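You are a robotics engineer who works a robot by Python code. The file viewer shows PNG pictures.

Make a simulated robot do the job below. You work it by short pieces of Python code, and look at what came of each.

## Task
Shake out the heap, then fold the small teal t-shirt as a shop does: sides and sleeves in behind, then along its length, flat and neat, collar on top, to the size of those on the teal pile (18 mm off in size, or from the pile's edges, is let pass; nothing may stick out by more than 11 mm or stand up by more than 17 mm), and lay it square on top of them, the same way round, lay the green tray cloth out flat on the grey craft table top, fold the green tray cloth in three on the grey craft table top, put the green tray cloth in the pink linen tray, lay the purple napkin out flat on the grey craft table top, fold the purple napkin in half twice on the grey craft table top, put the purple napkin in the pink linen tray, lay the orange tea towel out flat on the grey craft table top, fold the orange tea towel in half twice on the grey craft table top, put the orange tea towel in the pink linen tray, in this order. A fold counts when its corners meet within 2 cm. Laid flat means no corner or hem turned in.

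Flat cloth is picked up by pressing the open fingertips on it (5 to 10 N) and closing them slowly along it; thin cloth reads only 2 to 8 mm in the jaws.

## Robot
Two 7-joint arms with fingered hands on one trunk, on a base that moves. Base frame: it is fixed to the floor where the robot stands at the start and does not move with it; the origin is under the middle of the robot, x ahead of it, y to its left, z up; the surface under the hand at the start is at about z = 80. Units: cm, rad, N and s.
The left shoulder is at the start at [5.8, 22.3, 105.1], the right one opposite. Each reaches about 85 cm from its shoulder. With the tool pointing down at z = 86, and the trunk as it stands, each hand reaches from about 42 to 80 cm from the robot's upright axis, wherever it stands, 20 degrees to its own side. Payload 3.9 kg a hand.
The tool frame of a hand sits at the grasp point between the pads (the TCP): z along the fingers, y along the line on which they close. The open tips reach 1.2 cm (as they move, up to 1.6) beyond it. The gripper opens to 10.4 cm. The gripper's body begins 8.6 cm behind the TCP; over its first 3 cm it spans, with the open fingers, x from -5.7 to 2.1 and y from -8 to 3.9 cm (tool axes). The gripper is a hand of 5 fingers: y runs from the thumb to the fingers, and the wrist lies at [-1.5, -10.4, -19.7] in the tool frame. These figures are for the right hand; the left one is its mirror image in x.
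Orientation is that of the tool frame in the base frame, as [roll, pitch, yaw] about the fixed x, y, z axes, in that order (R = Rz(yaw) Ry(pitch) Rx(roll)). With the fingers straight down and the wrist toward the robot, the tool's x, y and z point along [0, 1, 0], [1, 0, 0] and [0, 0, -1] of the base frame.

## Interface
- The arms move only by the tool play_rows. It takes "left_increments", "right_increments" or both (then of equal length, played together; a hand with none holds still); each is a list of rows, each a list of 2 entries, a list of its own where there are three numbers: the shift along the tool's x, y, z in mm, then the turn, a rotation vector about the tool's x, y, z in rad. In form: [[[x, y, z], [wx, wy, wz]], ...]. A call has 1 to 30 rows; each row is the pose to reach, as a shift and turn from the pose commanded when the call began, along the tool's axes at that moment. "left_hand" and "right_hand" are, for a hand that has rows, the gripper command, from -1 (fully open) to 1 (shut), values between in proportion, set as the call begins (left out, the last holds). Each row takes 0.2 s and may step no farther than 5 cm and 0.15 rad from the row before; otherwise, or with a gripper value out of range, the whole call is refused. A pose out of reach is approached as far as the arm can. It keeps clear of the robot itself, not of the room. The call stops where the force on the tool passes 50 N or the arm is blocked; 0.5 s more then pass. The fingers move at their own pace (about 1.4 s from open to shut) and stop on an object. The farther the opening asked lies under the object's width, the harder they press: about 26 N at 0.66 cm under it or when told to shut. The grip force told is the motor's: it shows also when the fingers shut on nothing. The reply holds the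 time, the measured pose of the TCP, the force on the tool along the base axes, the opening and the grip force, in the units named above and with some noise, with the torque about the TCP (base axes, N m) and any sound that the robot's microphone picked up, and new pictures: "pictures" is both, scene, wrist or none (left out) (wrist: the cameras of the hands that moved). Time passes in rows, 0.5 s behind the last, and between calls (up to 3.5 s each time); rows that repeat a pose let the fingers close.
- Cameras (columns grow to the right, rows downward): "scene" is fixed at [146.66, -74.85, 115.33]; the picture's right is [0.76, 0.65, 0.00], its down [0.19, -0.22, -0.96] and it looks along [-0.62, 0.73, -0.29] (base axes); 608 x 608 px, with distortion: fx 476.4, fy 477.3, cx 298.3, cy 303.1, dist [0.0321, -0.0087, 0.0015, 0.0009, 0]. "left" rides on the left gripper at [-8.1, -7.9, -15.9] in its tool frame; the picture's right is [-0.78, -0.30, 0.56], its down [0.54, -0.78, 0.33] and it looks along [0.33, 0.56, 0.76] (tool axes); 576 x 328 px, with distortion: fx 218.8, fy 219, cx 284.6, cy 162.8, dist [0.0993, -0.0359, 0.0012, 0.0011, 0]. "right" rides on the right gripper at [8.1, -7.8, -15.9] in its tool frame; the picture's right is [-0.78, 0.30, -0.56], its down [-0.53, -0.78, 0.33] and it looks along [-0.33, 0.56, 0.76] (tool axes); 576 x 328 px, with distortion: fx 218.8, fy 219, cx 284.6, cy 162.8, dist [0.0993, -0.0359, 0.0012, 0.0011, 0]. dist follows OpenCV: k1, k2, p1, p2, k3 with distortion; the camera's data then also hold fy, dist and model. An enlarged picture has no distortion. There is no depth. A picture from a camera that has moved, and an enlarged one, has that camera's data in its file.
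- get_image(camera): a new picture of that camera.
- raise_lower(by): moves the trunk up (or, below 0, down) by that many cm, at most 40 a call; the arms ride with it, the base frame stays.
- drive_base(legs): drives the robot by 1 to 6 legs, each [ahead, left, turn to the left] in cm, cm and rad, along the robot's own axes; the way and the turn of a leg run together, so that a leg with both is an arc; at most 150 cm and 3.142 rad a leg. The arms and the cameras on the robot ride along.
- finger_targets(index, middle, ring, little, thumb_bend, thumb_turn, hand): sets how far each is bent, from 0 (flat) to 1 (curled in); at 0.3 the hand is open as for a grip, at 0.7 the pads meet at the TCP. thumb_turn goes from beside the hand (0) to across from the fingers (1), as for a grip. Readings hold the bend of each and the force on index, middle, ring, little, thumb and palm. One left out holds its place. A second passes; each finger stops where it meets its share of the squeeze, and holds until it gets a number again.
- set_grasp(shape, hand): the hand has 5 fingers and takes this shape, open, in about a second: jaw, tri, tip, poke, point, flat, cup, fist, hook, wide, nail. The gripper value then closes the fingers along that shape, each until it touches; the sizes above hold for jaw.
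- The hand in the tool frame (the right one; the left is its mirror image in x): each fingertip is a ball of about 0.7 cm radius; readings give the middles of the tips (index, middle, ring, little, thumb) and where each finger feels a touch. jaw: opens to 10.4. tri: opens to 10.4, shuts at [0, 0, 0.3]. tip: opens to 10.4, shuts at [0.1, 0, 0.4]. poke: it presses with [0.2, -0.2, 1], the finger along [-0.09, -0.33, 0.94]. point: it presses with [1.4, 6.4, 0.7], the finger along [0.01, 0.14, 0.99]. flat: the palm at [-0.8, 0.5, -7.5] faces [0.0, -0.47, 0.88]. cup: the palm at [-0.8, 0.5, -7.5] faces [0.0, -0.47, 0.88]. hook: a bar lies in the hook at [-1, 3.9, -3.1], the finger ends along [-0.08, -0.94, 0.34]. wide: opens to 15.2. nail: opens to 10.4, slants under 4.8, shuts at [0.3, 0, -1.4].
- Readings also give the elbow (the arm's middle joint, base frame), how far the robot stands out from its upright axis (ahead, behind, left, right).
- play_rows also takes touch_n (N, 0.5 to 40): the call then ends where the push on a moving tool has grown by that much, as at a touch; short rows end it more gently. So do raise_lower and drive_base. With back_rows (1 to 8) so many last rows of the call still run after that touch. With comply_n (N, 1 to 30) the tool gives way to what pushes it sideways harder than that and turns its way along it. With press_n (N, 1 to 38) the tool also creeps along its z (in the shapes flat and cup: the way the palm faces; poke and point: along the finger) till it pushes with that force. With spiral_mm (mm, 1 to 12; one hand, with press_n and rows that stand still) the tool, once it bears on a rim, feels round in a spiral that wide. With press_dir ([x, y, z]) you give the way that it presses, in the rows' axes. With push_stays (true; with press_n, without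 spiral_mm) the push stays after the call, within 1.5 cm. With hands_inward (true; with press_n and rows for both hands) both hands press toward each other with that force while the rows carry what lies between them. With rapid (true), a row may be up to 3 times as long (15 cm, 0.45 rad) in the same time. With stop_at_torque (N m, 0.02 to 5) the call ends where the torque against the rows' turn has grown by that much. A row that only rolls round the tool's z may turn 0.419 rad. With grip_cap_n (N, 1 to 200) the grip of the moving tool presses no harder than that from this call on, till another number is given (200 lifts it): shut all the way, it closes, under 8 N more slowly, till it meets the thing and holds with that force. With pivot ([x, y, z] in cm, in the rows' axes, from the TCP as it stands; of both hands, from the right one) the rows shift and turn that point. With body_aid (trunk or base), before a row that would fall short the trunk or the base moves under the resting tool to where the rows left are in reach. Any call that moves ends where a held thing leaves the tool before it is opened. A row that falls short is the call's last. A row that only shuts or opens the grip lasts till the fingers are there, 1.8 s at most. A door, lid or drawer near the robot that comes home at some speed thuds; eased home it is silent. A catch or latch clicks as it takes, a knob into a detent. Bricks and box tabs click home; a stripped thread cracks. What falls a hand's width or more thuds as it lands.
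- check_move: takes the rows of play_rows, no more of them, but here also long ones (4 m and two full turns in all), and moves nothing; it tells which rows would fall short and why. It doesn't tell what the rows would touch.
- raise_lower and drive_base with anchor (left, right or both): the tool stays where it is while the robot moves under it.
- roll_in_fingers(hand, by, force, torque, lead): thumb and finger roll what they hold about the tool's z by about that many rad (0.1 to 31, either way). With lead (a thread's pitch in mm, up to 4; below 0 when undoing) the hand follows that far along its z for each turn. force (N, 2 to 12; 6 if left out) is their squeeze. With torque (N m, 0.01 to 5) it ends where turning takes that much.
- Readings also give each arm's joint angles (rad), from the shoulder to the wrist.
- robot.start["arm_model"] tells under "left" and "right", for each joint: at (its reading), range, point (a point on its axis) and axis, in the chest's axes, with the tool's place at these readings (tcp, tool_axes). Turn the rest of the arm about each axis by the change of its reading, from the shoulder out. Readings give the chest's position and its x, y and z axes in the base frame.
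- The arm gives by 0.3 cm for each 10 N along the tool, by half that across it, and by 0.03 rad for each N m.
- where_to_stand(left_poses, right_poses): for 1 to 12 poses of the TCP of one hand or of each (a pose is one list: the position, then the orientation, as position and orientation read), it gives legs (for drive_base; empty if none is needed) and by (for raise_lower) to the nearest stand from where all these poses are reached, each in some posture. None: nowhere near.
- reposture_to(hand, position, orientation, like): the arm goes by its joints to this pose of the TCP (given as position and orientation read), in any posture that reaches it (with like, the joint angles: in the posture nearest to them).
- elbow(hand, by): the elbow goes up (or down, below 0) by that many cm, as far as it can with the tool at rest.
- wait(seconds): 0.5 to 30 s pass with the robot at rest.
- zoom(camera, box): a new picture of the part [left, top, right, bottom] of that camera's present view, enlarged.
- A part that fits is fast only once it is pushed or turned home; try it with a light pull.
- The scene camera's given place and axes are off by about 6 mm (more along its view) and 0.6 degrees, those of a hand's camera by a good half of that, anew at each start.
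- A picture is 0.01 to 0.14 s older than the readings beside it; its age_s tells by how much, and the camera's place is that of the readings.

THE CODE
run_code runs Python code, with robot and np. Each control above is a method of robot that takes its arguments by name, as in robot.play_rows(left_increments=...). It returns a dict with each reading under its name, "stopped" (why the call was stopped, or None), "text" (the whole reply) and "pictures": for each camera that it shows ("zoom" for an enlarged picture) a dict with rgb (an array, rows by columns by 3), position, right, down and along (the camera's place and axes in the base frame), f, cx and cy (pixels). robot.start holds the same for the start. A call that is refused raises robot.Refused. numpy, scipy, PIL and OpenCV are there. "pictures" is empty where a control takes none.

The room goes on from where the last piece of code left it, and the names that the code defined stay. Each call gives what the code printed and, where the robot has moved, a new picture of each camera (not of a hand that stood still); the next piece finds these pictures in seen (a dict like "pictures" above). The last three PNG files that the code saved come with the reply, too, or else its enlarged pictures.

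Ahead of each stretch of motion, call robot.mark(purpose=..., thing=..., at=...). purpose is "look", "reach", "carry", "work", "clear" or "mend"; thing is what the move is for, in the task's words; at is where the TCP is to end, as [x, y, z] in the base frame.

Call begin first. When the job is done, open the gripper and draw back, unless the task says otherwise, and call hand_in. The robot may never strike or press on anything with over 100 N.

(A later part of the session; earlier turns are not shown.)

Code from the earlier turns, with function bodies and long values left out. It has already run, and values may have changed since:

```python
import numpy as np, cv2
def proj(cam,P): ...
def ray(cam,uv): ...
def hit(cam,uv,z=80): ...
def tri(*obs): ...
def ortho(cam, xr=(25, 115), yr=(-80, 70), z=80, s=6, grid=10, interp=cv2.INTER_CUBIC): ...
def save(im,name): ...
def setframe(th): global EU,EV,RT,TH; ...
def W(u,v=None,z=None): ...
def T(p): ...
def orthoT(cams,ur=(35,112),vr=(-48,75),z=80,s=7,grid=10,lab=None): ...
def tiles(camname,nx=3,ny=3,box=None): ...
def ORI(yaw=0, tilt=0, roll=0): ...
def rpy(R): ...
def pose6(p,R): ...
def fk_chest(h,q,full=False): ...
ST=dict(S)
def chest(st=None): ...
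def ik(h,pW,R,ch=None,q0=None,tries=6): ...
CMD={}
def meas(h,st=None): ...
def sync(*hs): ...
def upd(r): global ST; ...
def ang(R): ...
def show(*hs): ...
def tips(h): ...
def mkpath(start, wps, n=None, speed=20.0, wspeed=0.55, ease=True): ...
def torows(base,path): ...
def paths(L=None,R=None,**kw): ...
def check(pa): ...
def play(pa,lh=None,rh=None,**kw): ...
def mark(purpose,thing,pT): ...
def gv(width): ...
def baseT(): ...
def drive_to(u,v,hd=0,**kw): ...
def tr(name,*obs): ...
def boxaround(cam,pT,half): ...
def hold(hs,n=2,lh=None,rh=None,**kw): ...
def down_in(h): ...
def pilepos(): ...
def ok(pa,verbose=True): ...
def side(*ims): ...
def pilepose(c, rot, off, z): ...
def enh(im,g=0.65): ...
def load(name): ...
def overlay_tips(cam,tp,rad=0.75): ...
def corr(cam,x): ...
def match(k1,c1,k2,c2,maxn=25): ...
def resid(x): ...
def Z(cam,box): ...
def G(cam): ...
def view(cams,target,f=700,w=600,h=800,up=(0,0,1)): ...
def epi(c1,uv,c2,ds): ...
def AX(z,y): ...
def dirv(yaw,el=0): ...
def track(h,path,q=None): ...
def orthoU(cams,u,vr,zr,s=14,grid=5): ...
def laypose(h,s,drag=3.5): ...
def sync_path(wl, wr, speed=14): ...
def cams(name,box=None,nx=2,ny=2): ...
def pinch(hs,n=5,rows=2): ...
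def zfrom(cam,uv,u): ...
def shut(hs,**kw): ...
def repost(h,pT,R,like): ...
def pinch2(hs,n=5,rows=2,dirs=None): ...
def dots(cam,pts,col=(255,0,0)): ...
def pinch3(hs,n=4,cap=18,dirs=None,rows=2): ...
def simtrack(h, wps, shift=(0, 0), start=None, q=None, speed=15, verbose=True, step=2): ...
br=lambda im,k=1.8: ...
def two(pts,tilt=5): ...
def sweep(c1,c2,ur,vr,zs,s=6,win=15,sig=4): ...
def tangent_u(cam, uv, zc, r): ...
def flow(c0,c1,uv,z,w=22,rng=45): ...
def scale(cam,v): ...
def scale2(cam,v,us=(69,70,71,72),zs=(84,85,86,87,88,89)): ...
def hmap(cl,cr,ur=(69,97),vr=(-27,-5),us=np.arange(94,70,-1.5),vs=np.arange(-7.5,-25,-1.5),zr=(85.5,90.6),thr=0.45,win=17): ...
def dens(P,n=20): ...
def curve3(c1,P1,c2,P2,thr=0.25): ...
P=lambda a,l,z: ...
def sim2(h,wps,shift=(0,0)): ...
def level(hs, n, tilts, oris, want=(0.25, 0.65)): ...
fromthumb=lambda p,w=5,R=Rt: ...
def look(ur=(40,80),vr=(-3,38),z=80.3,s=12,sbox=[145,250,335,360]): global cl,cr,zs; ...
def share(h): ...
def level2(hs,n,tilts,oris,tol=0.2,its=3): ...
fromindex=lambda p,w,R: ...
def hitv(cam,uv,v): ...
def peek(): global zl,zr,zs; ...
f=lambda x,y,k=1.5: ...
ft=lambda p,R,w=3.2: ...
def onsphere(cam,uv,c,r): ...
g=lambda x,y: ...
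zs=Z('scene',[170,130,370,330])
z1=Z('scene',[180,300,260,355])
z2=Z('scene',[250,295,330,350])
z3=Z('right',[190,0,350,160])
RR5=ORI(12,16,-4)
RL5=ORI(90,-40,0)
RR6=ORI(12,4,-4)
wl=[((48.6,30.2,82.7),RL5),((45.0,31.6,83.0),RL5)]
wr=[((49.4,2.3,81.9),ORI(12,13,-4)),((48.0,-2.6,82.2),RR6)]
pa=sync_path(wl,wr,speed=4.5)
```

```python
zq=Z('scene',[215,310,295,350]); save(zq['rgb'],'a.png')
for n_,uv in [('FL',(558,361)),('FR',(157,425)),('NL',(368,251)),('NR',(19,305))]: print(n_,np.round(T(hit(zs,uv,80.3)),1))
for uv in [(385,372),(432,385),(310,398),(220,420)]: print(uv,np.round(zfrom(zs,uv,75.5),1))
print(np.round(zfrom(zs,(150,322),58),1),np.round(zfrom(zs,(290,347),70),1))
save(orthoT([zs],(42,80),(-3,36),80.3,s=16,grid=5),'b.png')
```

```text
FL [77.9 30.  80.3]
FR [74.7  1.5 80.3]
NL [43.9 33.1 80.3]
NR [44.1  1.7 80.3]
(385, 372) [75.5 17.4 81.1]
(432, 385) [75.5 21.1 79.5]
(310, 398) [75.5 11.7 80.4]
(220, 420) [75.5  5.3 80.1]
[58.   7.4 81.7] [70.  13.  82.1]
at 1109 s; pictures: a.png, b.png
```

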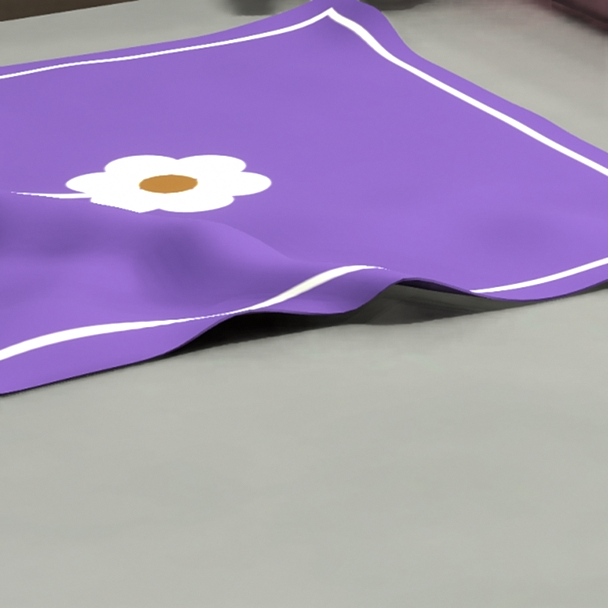

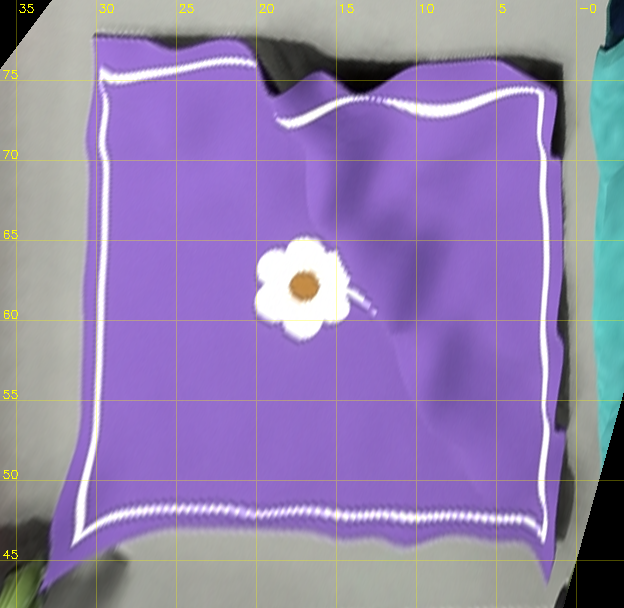

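```python
zl=Z('left',[270,160,350,230]); zr=Z('right',[190,160,270,230]); za=Z('scene',[240,270,290,320]); zb=Z('scene',[135,280,185,330])
save(np.vstack([br(zl['rgb'],1.1),br(zr['rgb'],1.3)]),'a.png'); save(za['rgb'],'b.png'); save(zb['rgb'],'c.png')
```

```text
at 1109 s; pictures: a.png, b.png, c.png
```

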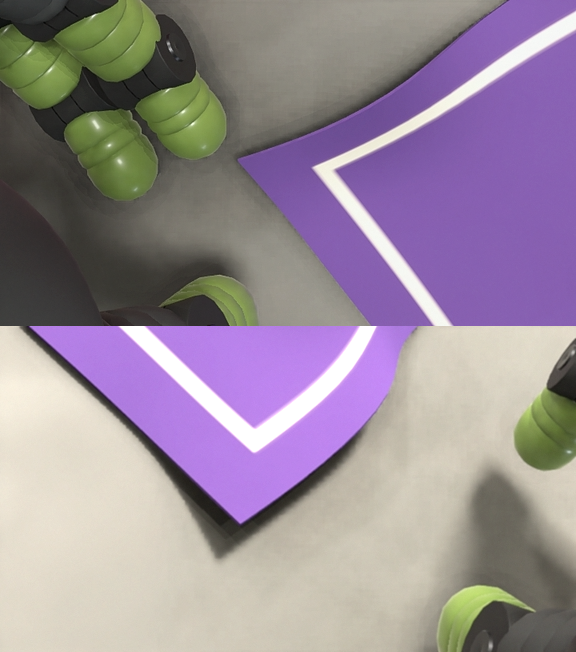

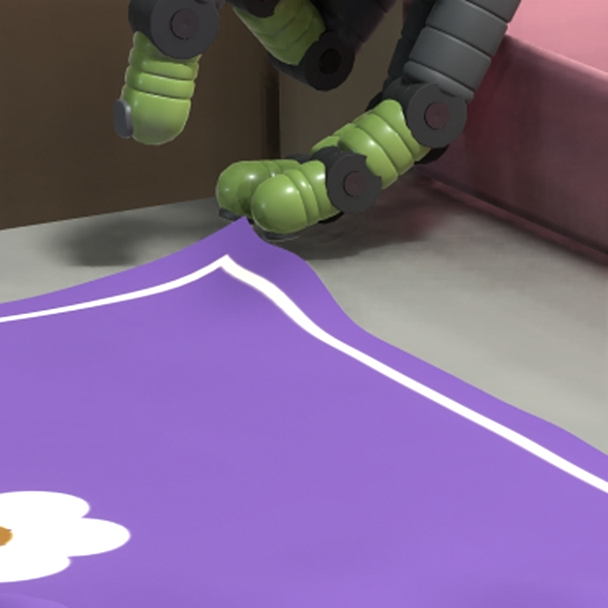

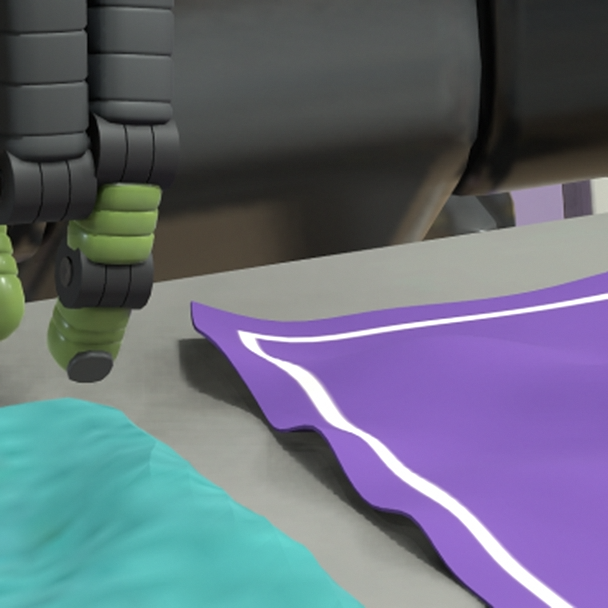

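```python
NL=tr('NL',(zl,(238,157)),(za,(246,217))); tr('NLs',(zl,(314,168)),(za,(227,255)))
NR=tr('NR',(zr,(241,523-326)),(zb,(192,302))); tr('NRs',(zr,(256,452-326)),(zb,(238,332)))
print(np.round(tips('left'),2)); print(np.round(T(proj and hit(zl,(185,120),tips('left')[0][2])),2))
```

```text
NL [46.16 31.87 81.2 ] [0.09 0.09]
NLs [47.15 30.79 80.69] [0.12 0.12]
NR [45.07  1.31 80.74] [0.11 0.11]
NRs [46.42  1.83 80.36] [0.11 0.11]
[[45.87 32.72 81.3 ]
 [44.08 32.91 81.23]
 [42.5  34.6  87.42]
 [41.24 34.93 88.05]
 [45.01 30.02 83.7 ]]
[45.69 33.   81.3 ]
at 1109 s; pictures: none, as the robot has not moved
```

```python
dL=np.array([1,-1,0])/2**.5; dR=np.array([1,1,0])/2**.5
w0=3.8
PL=np.r_[(NL+(w0/2+0.72-1.15)*dL)[:2],83.0]; PR=np.r_[(NR+(w0/2+0.72-1.15)*dR)[:2],83.0]
oL=lambda t:ORI(-45,t,0); oR=lambda t:ORI(45,t,0)
mark('reach','purple napkin',PR)
upd(robot.set_grasp(shape='tri',hand='right')) if False else None
wl=[((45.8,30,86),ORI(65,-28,0)),((47,29.5,87),ORI(10,-8,0)),(PL+[0,0,1.5],oL(3))]
wr=[((48,-1.5,84.5),ORI(20,3,-3)),((47,1,85),ORI(33,3,0)),(PR+[0,0,1.5],oR(3))]
print(sim2('left',wl),sim2('right',wr),sep='\n')
pa=sync_path(wl,wr,speed=10)
if ok(pa): play(pa,lh=gv(w0))
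upd(robot.set_grasp(shape='tri',hand='right'))
pa=paths(L=[(PL-[0,0,1],oL(3))],R=[(PR-[0,0,1],oR(3))],n=6)
play(pa,lh=gv(w0),rh=gv(w0))
show(); print(np.round(tips('left'),2)); print(np.round(tips('right'),2)); look((42,86),(-4,40))
```

```text
(np.float64(0.0), array([ 1.53,  0.82, -1.44,  2.21,  1.1 , -1.87,  0.42]), array([ 1.73,  1.24, -1.3 ,  2.43,  1.55, -0.94,  2.73]), array([ 1.59,  1.24, -1.44,  2.37,  1.26, -0.94,  0.42]), array([ 25.,  66., 103.]))
(np.float64(0.03), array([ 1.55,  1.02, -1.45,  2.42,  0.79, -1.42,  0.69]), array([ 1.58,  1.05, -1.42,  2.49,  1.1 , -1.06,  1.22]), array([ 1.58,  1.05, -1.43,  2.42,  1.1 , -1.06,  0.69]), array([ 31., -36., 102.]))
OK
L T [47.23 31.13 81.68] ytr [-45.3   2.8  -0.1] F [ 1.   0.1 -0.8] w 3.93 gf 0.0 ff [0.0, 0.1, 0.0, 0.0, 0.0, 0.0] q [ 1.62  1.24 -1.57  2.36  1.18 -0.87  0.44]
R T [46.16  2.42 82.17] ytr [44.9  2.8 -0.2] F [ 0.1  0.4 -0.7] w 3.86 gf 0.0 ff [0.1, 0.0, 0.0, 0.0, 0.0, 0.0] q [ 1.51  1.04 -1.45  2.42  1.   -1.04  0.7 ]
  t 1117.4 stopped None
[[48.41 28.59 81.43]
 [49.64 29.83 81.34]
 [48.3  33.59 87.11]
 [49.06 34.62 87.8 ]
 [45.32 33.02 81.28]]
[[47.28  4.79 81.84]
 [48.58  3.54 81.95]
 [47.16  0.05 87.8 ]
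 [47.77 -0.98 88.33]
 [44.26  0.59 81.75]]
at 1117 s; pictures: scene, right, left, b.png, c.png, a.png
```

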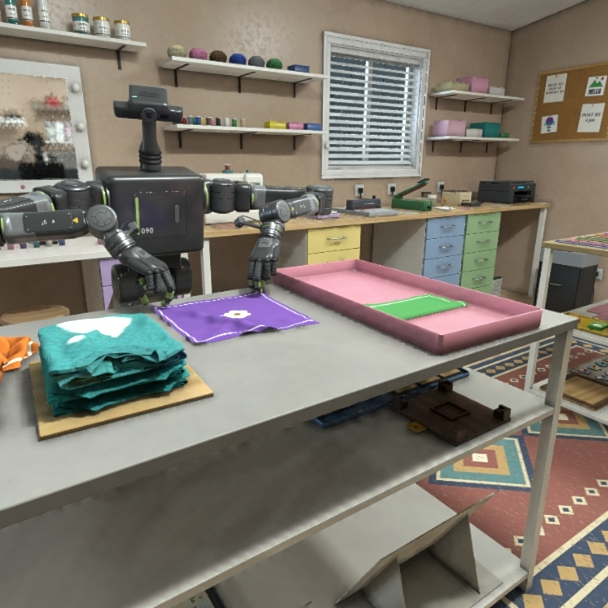

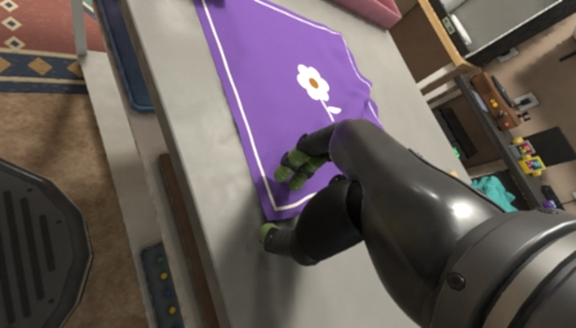

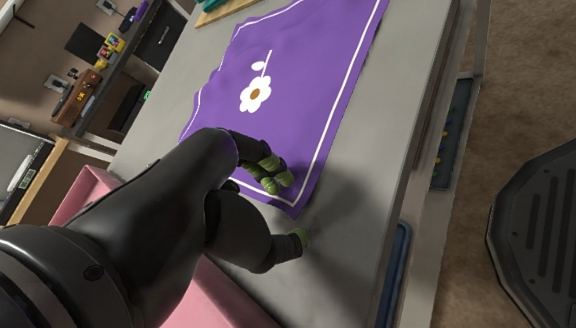

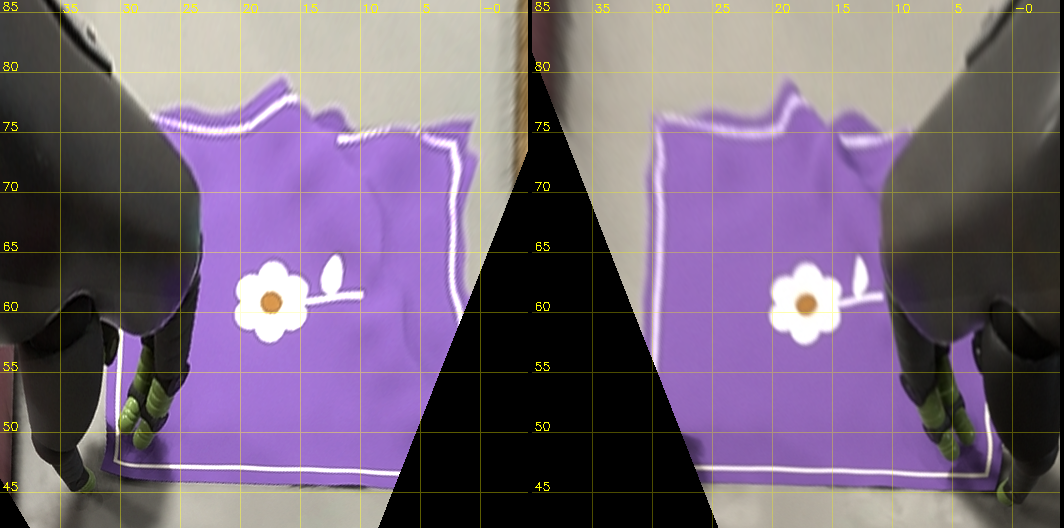

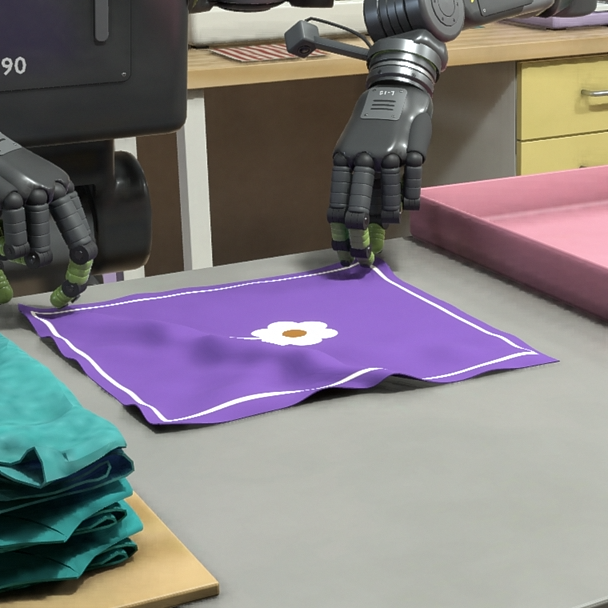

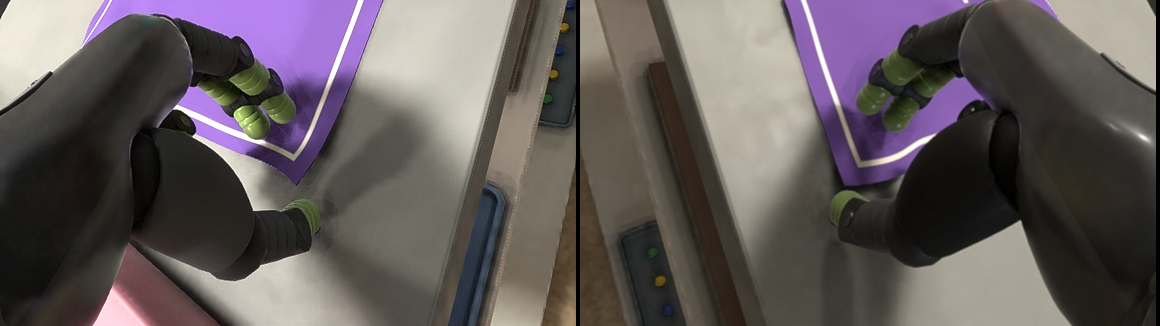

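```python
both=['left','right']
CMD['left']=(W(np.r_[T(CMD['left'][0])[:2]+[-0.05,-0.2],81.6]),oL(3)); 
pa={'left':[(W([47.1,30.85,81.4]),oL(3))]*3,'right':[(W([46.1,2.35,81.4]),oR(3))]*3}
CMD['left']=(W(PL-[0,0,1]),oL(3))
play(pa,press_n=6)
for i in range(2):
    if all(ST[h+'_wrist_force'][2]>3 for h in both): break
    hold(both,2,press_n=6)
show(); print([share(h) for h in both]); print(np.round(tips('left'),2)); print(np.round(tips('right'),2))
def hands(box=[235,150,345,260],k=1.3):
    global zl,zr
    zl=Z('left',box); zr=Z('right',[576-box[2],box[1],576-box[0],box[3]]); save(np.vstack([br(zl['rgb'],k),br(zr['rgb'],k*1.1)]),'a.png')
hands(); za=Z('scene',[240,270,290,320]); zb=Z('scene',[135,280,185,330]); save(side(za['rgb'],zb['rgb']),'b.png')
```

```text
L T [47.25 31.09 81.35] ytr [-45.4   2.6   0.1] F [-0.8  0.2  8.9] w 3.97 gf 0.0 ff [0.1, 0.1, 0.1, 0.1, 9.0, 0.0] q [ 1.6   1.24 -1.57  2.36  1.17 -0.86  0.44]
R T [46.17  2.43 81.3 ] ytr [44.9  2.7 -0.2] F [-0.5 -0.7 10.6] w 3.77 gf 0.0 ff [0.0, 0.1, 0.1, 0.0, 10.2, 0.1] q [ 1.49  1.04 -1.46  2.41  0.98 -1.03  0.7 ]
  t 1118.5 stopped None
[(1.042524767249605, 8.9), (1.0588452811614908, 10.6)]
[[48.41 28.55 81.09]
 [49.65 29.79 81.01]
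 [48.31 33.53 86.8 ]
 [49.07 34.55 87.49]
 [45.43 32.86 81.01]]
[[47.39  4.93 81.08]
 [48.64  3.58 80.95]
 [47.22  0.1  86.7 ]
 [47.96 -0.97 87.43]
 [44.26  0.6  80.89]]
at 1118 s; pictures: scene, right, left, a.png, b.png
```

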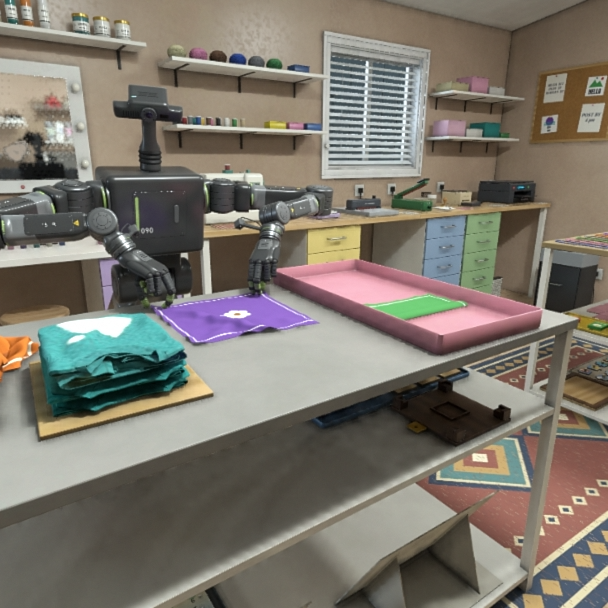

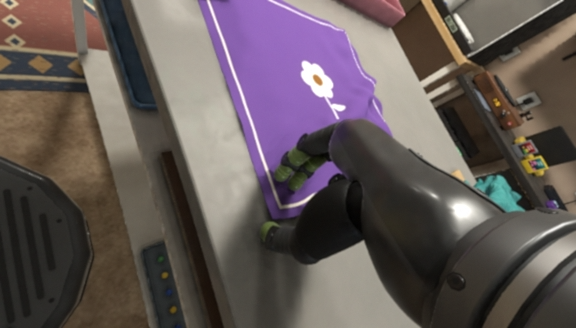

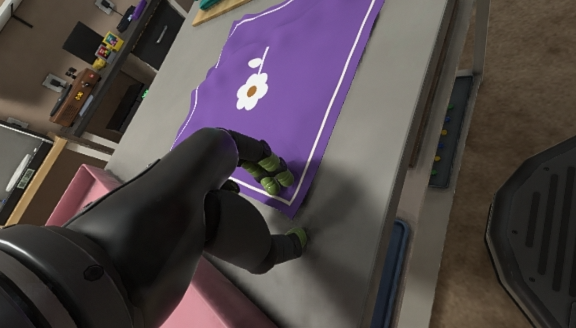

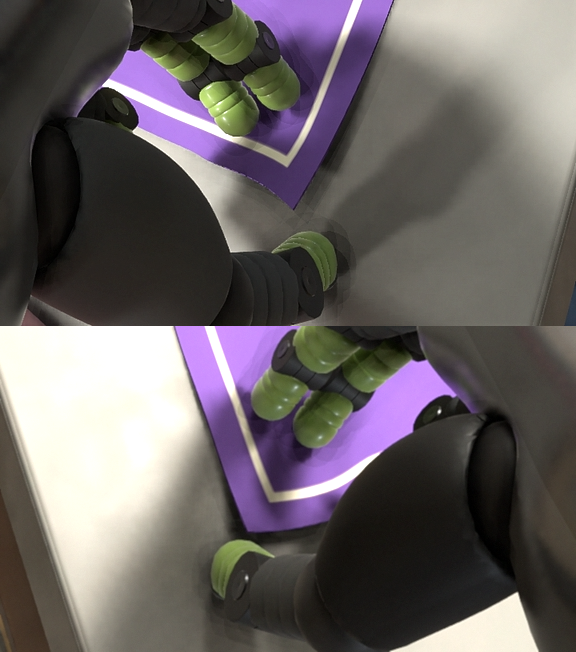

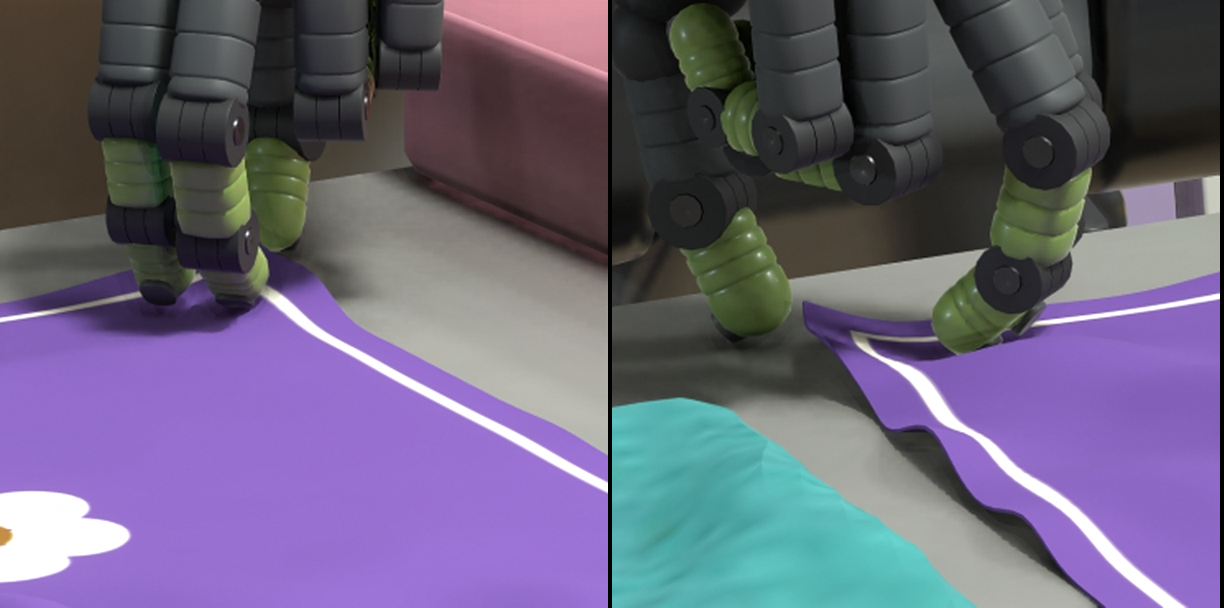

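```python
tl={'left':0.0,'right':0.0}; oris={'left':oL,'right':oR}
play({h:[(CMD[h][0],oris[h](tl[h]))]*3 for h in both},press_n=6)
show(); print([share(h) for h in both])
hands()
```

```text
L T [47.11 31.1  81.36] ytr [-44.8   0.4  -0.2] F [ 0.5 -0.4  3.7] w 3.87 gf 0.1 ff [0.0, 0.0, 0.1, 0.0, 2.8, 0.0] q [ 1.61  1.21 -1.57  2.35  1.19 -0.91  0.45]
R T [46.17  2.42 81.21] ytr [45.4  0.4  0.4] F [-0.2 -0.1  4.5] w 3.81 gf 0.0 ff [0.0, 0.1, 0.0, 0.0, 3.3, 0.0] q [ 1.51  1.02 -1.46  2.39  1.04 -1.06  0.67]
  t 1119.6 stopped None
[(0.5683182151616154, 3.7), (0.9674916194523064, 4.5)]
at 1120 s; pictures: scene, a.png
```

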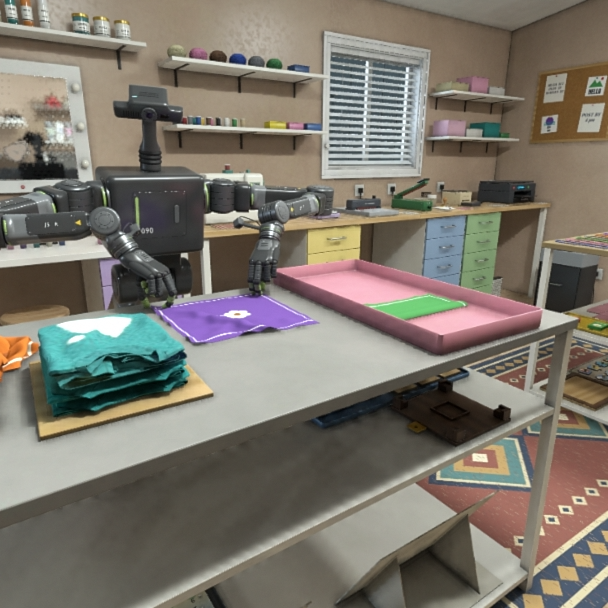

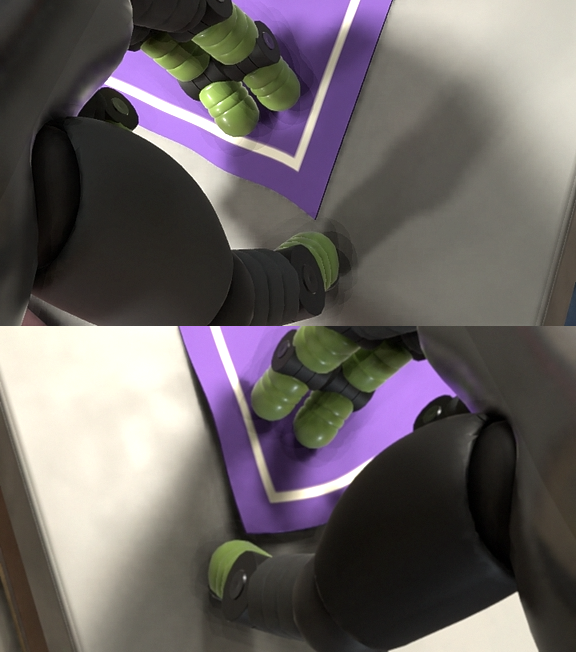

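```python
mark('work','purple napkin',T(CMD['right'][0]))
tl={'left':-0.3,'right':-1.2}
def step_close(hs,w_from,w_to,n=3,pn=7,frac=0.5,**kw):
    pa={}
    for h in hs:
        p0=CMD[h][0]; R_=oris[h](tl[h]); y=R_[:,1].copy(); y[2]=0; y/=np.linalg.norm(y)
        pa[h]=[(p0+y*(w_from-w_to)*frac*min(1,(i+1)/max(1,n-1)),R_) for i in range(n)]
    g_=1 if w_to<=0 else gv(w_to)
    return play(pa,lh=g_,rh=g_,press_n=pn,**kw)
step_close(both,3.8,1.8)
show(); print([share(h) for h in both])
hands(); za=Z('scene',[240,270,290,320]); zb=Z('scene',[135,280,185,330]); save(side(za['rgb'],zb['rgb']),'b.png')
```

```text
STOPPED: stopped in row 3 (left hand): the held thing left the tool; the commanded pose is now the measured one
L T [47.83 30.32 81.29] ytr [-44.9   0.   -0.2] F [-1.1  0.6  5. ] w 1.72 gf 0.0 ff [0.0, 0.1, 0.1, 0.1, 0.0, 0.0] q [ 1.62  1.17 -1.57  2.32  1.19 -0.92  0.46]
R T [46.76  3.19 81.15] ytr [44.9 -0.9  0.1] F [0.7 0.1 2.5] w 1.07 gf 9.7 ff [0.0, 0.0, 0.0, 0.0, 0.0, 0.0] q [ 1.52  0.97 -1.46  2.36  1.04 -1.09  0.68]
  t 1121.1 stopped stopped in row 3 (left hand): the held thing left the tool; the commanded pose is now the measured one
[(0.17799884919163977, 5.0), (0.22626258646154945, 2.5)]
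at 1121 s; pictures: scene, right, left, a.png, b.png
```

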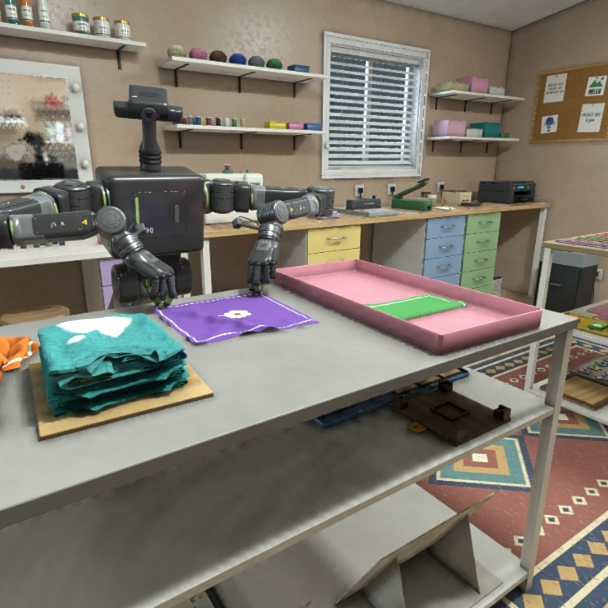

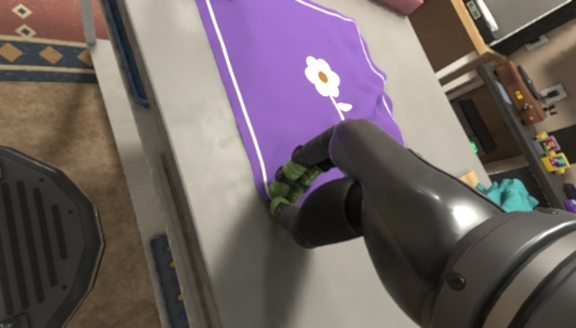

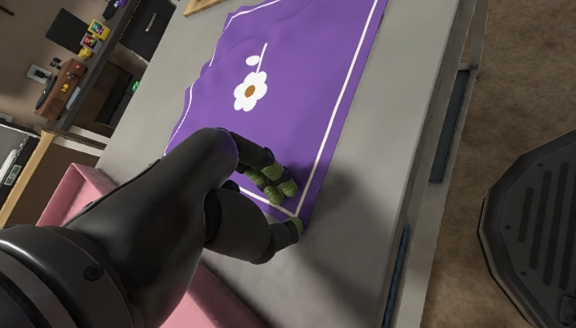

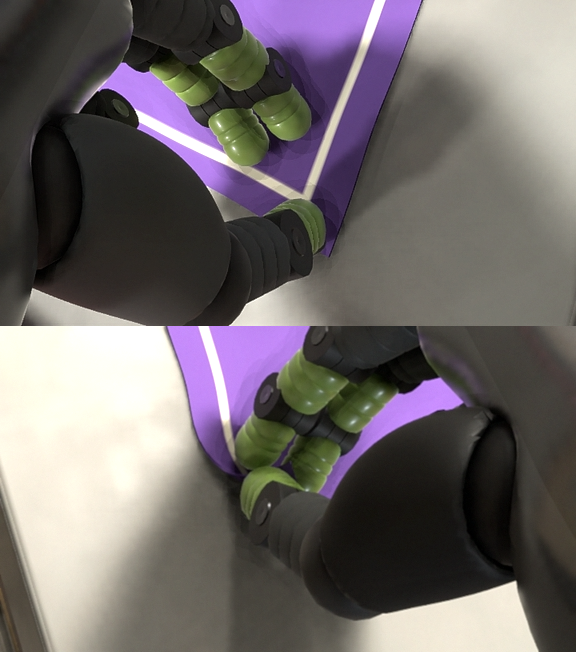

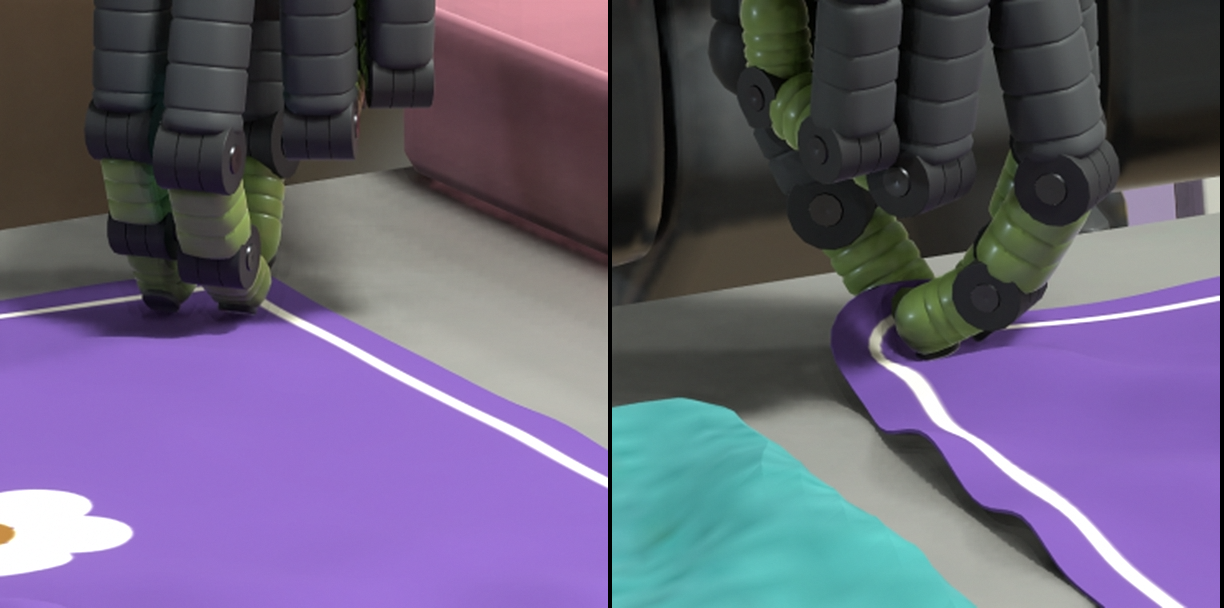

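```python
tl['left']=1.3
play({'left':[(CMD['left'][0],oL(tl['left']))]*3},press_n=9)
print(share('left'))
play({'left':[(CMD['left'][0],oL(tl['left']))]},lh=1,press_n=9,grip_cap_n=7)
show(); print(np.array(ST['left_fingertips']),np.array(ST['right_fingertips']))
hands(); za=Z('scene',[240,270,290,320]); zb=Z('scene',[135,280,185,330]); save(side(za['rgb'],zb['rgb']),'b.png')
```

```text
(0.45081929236389273, 9.6)
L T [47.6  30.25 81.4 ] ytr [-45.3   1.1   0.1] F [-3.4  2.5 12.3] w 0.14 gf 0.1 ff [0.0, 0.0, 0.0, 0.0, 8.4, 0.0] q [ 1.61  1.18 -1.56  2.33  1.18 -0.91  0.45]
R T [46.79  3.23 81.22] ytr [44.9 -0.9  0.1] F [ 0.4 -0.6  1.5] w 0.76 gf 0.8 ff [0.1, 0.1, 0.0, 0.0, 0.0, 0.1] q [ 1.52  0.97 -1.46  2.35  1.05 -1.1   0.68]
  t 1123.2 stopped None
[[-0.9   0.96  0.56]
 [ 0.82  0.8   0.35]
 [ 2.5  -0.7  -5.6 ]
 [ 3.59 -0.85 -6.2 ]
 [ 0.09 -1.37  0.4 ]] [[ 0.92  0.84  0.24]
 [-0.91  0.83  0.39]
 [-2.55 -0.76 -5.7 ]
 [-3.64 -0.91 -6.28]
 [-0.02 -1.22  0.23]]
at 1124 s; pictures: scene, left, a.png, b.png
```

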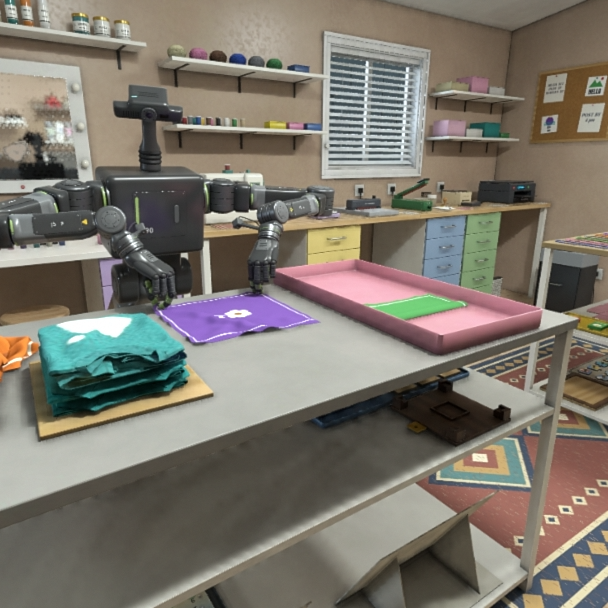

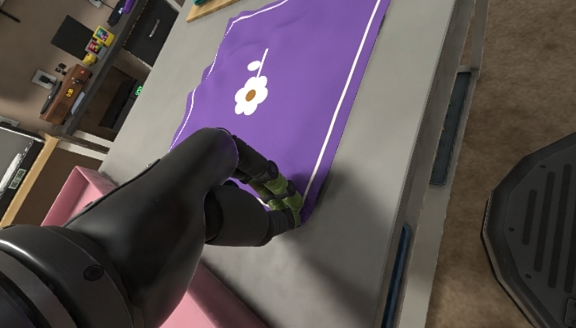

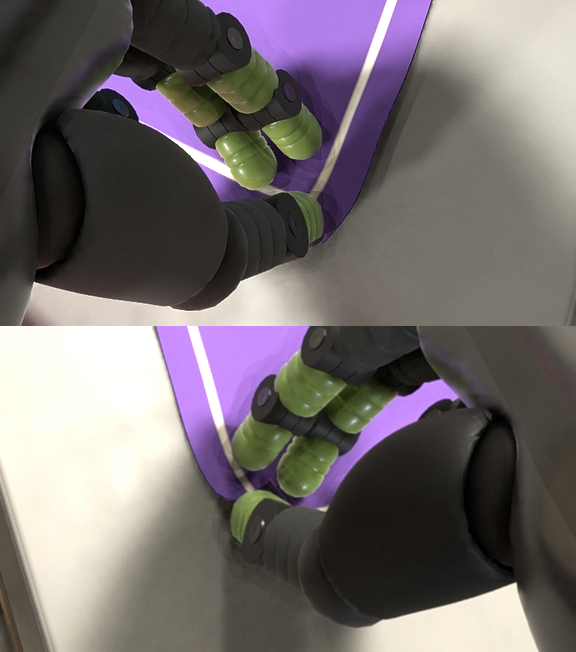

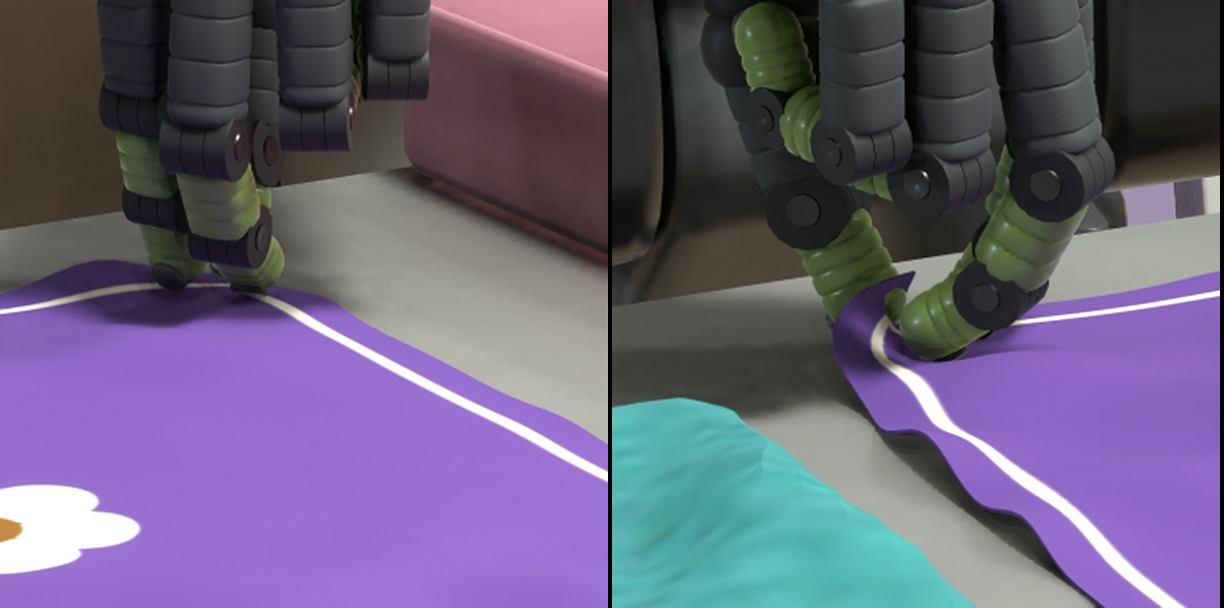

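```python
hold(['right'],1,rh=1,grip_cap_n=11)
for i in range(2):
    if ST['right_gripper_force']>7: break
    hold(['right'],1)
show('right'); print(np.array(ST['right_fingertips']))
th=tips('left')[4]; print(th)
RLw=ORI(-50,28,0); RRu=ORI(35,-2,8)
mark('mend','purple napkin',(49.5,6,90))
wl=[(fromthumb(th+[0,0,0.6],3.5,ORI(-47,12,0)),ORI(-47,12,0)),(fromthumb((43.5,28,82.5),3.5,RLw),RLw)]
wr=[((47.2,3.8,84.5),ORI(42,-1,3)),((49.5,5.6,90),RRu)]
print(sim2('left',wl),sim2('right',wr),sep='\n')
pa=sync_path(wl,wr,speed=8)
if ok(pa): play(pa,lh=gv(3.5))
show(); look((42,86),(-4,40))
```

```text
R T [46.78  3.17 81.16] ytr [44.9 -0.9  0.1] F [-0.3 -0.5  1.3] w 0.31 gf 11.4 ff [0.0, 0.0, 0.0, 0.0, 0.0, 0.0] q [ 1.52  0.97 -1.46  2.35  1.05 -1.09  0.68]
  t 1125.3 stopped None
[[ 0.84  0.53  0.26]
 [-0.87  0.58  0.27]
 [-2.5  -0.53 -6.45]
 [-3.65 -0.6  -6.98]
 [ 0.   -0.37  0.13]]
[47.17 30.7  80.88]
(np.float64(0.3), array([ 1.38,  1.2 , -1.67,  2.32,  0.53, -0.84,  0.44]), array([ 1.59,  1.38, -1.52,  2.49,  1.15, -0.35,  0.8 ]), array([ 1.47,  1.38, -1.67,  2.49,  0.53, -0.35,  0.8 ]), array([ 20.,  68., 102.]))
(np.float64(0.0), array([ 1.55,  0.86, -1.43,  2.22,  1.12, -1.23,  0.71]), array([ 1.69,  0.96, -1.33,  2.34,  1.33, -1.12,  0.83]), array([ 1.69,  0.86, -1.33,  2.22,  1.33, -1.23,  0.83]), array([ 36., -32., 104.]))
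OK
  off left [ 0.12  0.2  -0.5 ] 0.002
L T [44.94 26.63 83.41] ytr [-50.   28.1   0. ] F [0.2 0.2 1. ] w 3.51 gf 0.1 ff [0.0, 0.0, 0.0, 0.1, 0.2, 0.0] q [ 1.26  1.38 -1.47  2.51  0.52 -0.38  0.77]
R T [49.49  5.37 89.91] ytr [35.2 -2.1  8. ] F [-0.7  1.4 -0.1] w 0.22 gf 10.9 ff [0.0, 0.1, 0.0, 0.0, 0.1, 0.1] q [ 1.68  0.87 -1.3   2.22  1.34 -1.24  0.82]
  t 1128.1 stopped None
at 1128 s; pictures: scene, right, left, b.png, c.png, a.png
```

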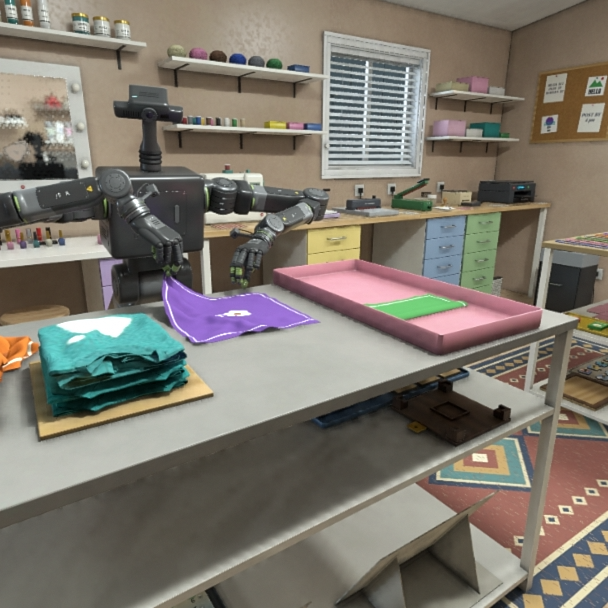

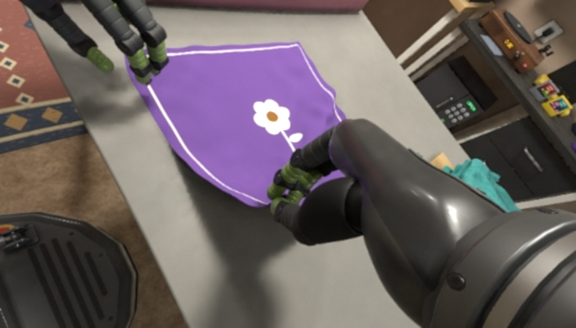

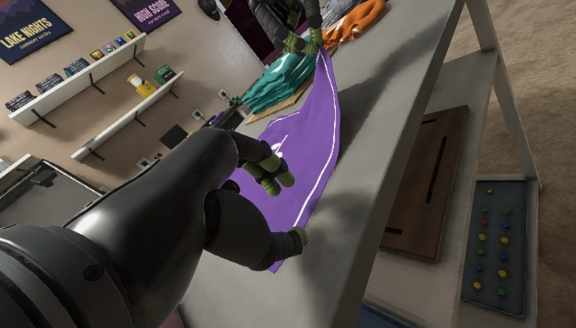

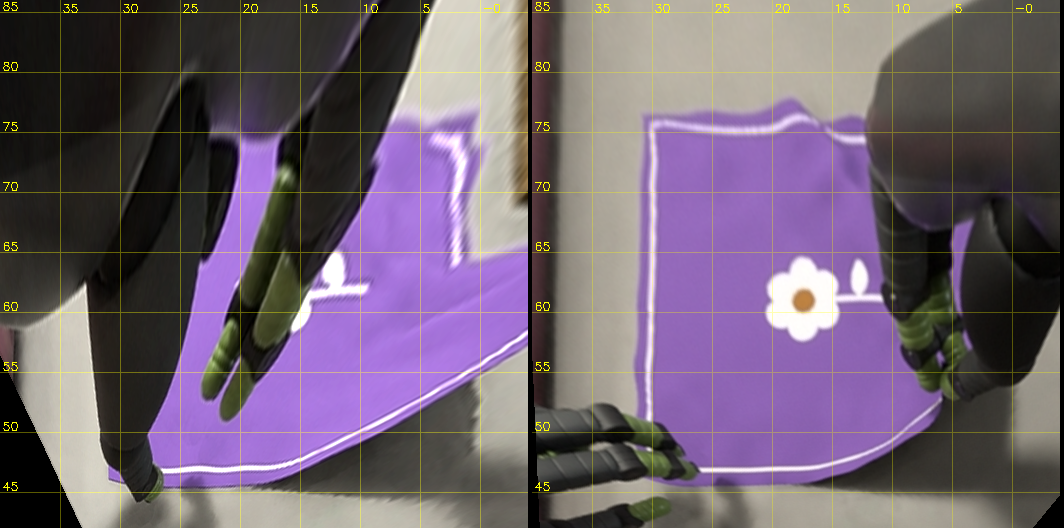

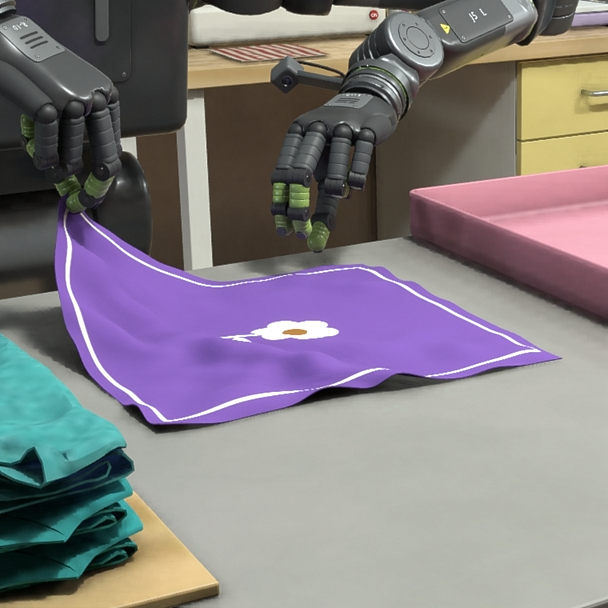

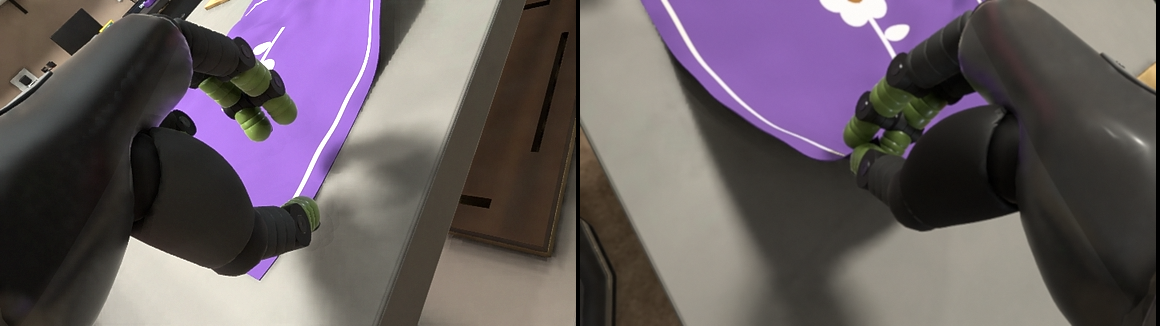

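```python
drive_to(0.8,13.5,0.3,anchor='both')
show()
RLw=ORI(-18,30,-10)
wr=[((49.3,6.5,95),ORI(32,0,16))]
wl=[(fromthumb((43,22,82.3),3.5,RLw),RLw),(fromthumb((43.2,17.5,81.5),3.5,RLw),RLw)]
print(sim2('left',wl),sim2('right',wr),sep='\n')
pa=paths(L=wl,R=wr,speed=10); ok(pa)
```

```text
base [ 1.04 13.93  0.23] None
L T [45.1  26.43 83.41] ytr [-50.2  28.3   0. ] F [ 0.3 -0.2  0.5] w 3.5 gf 0.0 ff [0.0, 0.1, 0.1, 0.0, 0.0, 0.1] q [ 1.39  1.26 -1.52  2.31  0.78 -0.35  0.57]
R T [49.51  5.3  89.8 ] ytr [34.6 -1.7  7.8] F [ 0.1  0.2 -0.4] w 0.22 gf 11.0 ff [0.0, 0.0, 0.0, 0.0, 0.0, 0.1] q [ 1.68  0.8  -1.32  2.    1.36 -1.2   0.67]
  t 1130.3 stopped None
(np.float64(0.0), array([ 1.03,  0.74, -1.44,  2.33,  0.02, -1.23,  0.73]), array([ 1.31,  1.26, -1.24,  2.48,  0.63, -0.4 ,  1.32]), array([ 1.03,  0.74, -1.28,  2.43,  0.02, -1.23,  1.31]), array([26., 57., 88.]))
(np.float64(0.0), array([ 1.69,  0.8 , -1.3 ,  1.96,  1.4 , -1.19,  0.68]), array([ 1.72,  0.81, -1.24,  1.99,  1.49, -1.19,  0.72]), array([ 1.72,  0.81, -1.24,  1.96,  1.49, -1.19,  0.72]), array([ 31., -31., 105.]))
OK
at 1130 s; pictures: scene
```

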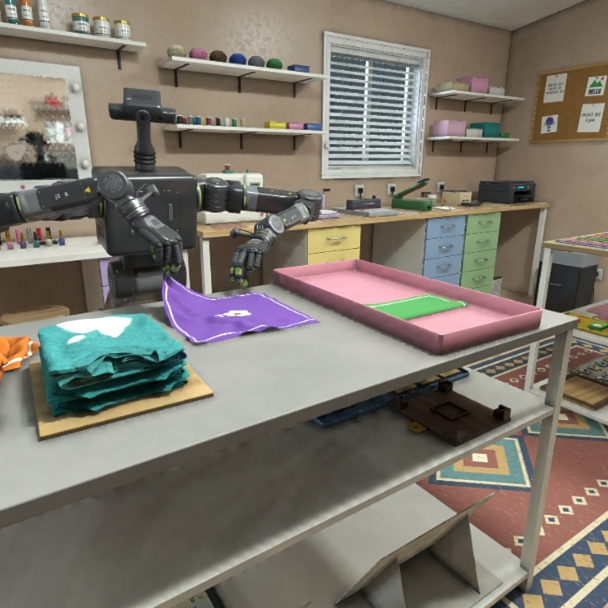

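```python
wr=[((52,8.5,94.5),ORI(32,0,20))]
wl=[(fromthumb((43.2,22,82.3),3.5,RLw),RLw),(fromthumb((43.8,17.0,81.3),3.5,RLw),RLw)]
pa=paths(L=wl,R=wr,speed=10)
if ok(pa): play(pa)
show(); print(np.round(tips('left'),1)); look((42,86),(-4,40))
save(np.vstack([br(Z('left',[200,60,420,290])['rgb'],1.5),br(Z('right',[90,60,330,260])['rgb'],1.3)]),'a.png')
```

```text
OK
L T [45.5  16.22 82.92] ytr [-18.3  29.8  -9.9] F [-0.4  0.1  0.9] w 3.5 gf 0.0 ff [0.1, 0.0, 0.0, 0.0, 0.0, 0.0] q [ 1.04  0.73 -1.28  2.42  0.03 -1.23  1.3 ]
R T [51.93  8.51 94.64] ytr [32.1 -0.  20.2] F [ 0.3 -0.4 -0.5] w 0.22 gf 11.1 ff [0.0, 0.1, 0.1, 0.0, 0.0, 0.0] q [ 1.69  0.73 -1.23  1.84  1.52 -1.16  0.68]
  t 1133.2 stopped None
[[47.4 14.6 84. ]
 [48.  16.2 83.7]
 [43.7 20.4 87. ]
 [43.7 21.8 87.3]
 [43.6 16.8 81.4]]
at 1133 s; pictures: scene, right, left, b.png, c.png, a.png
```

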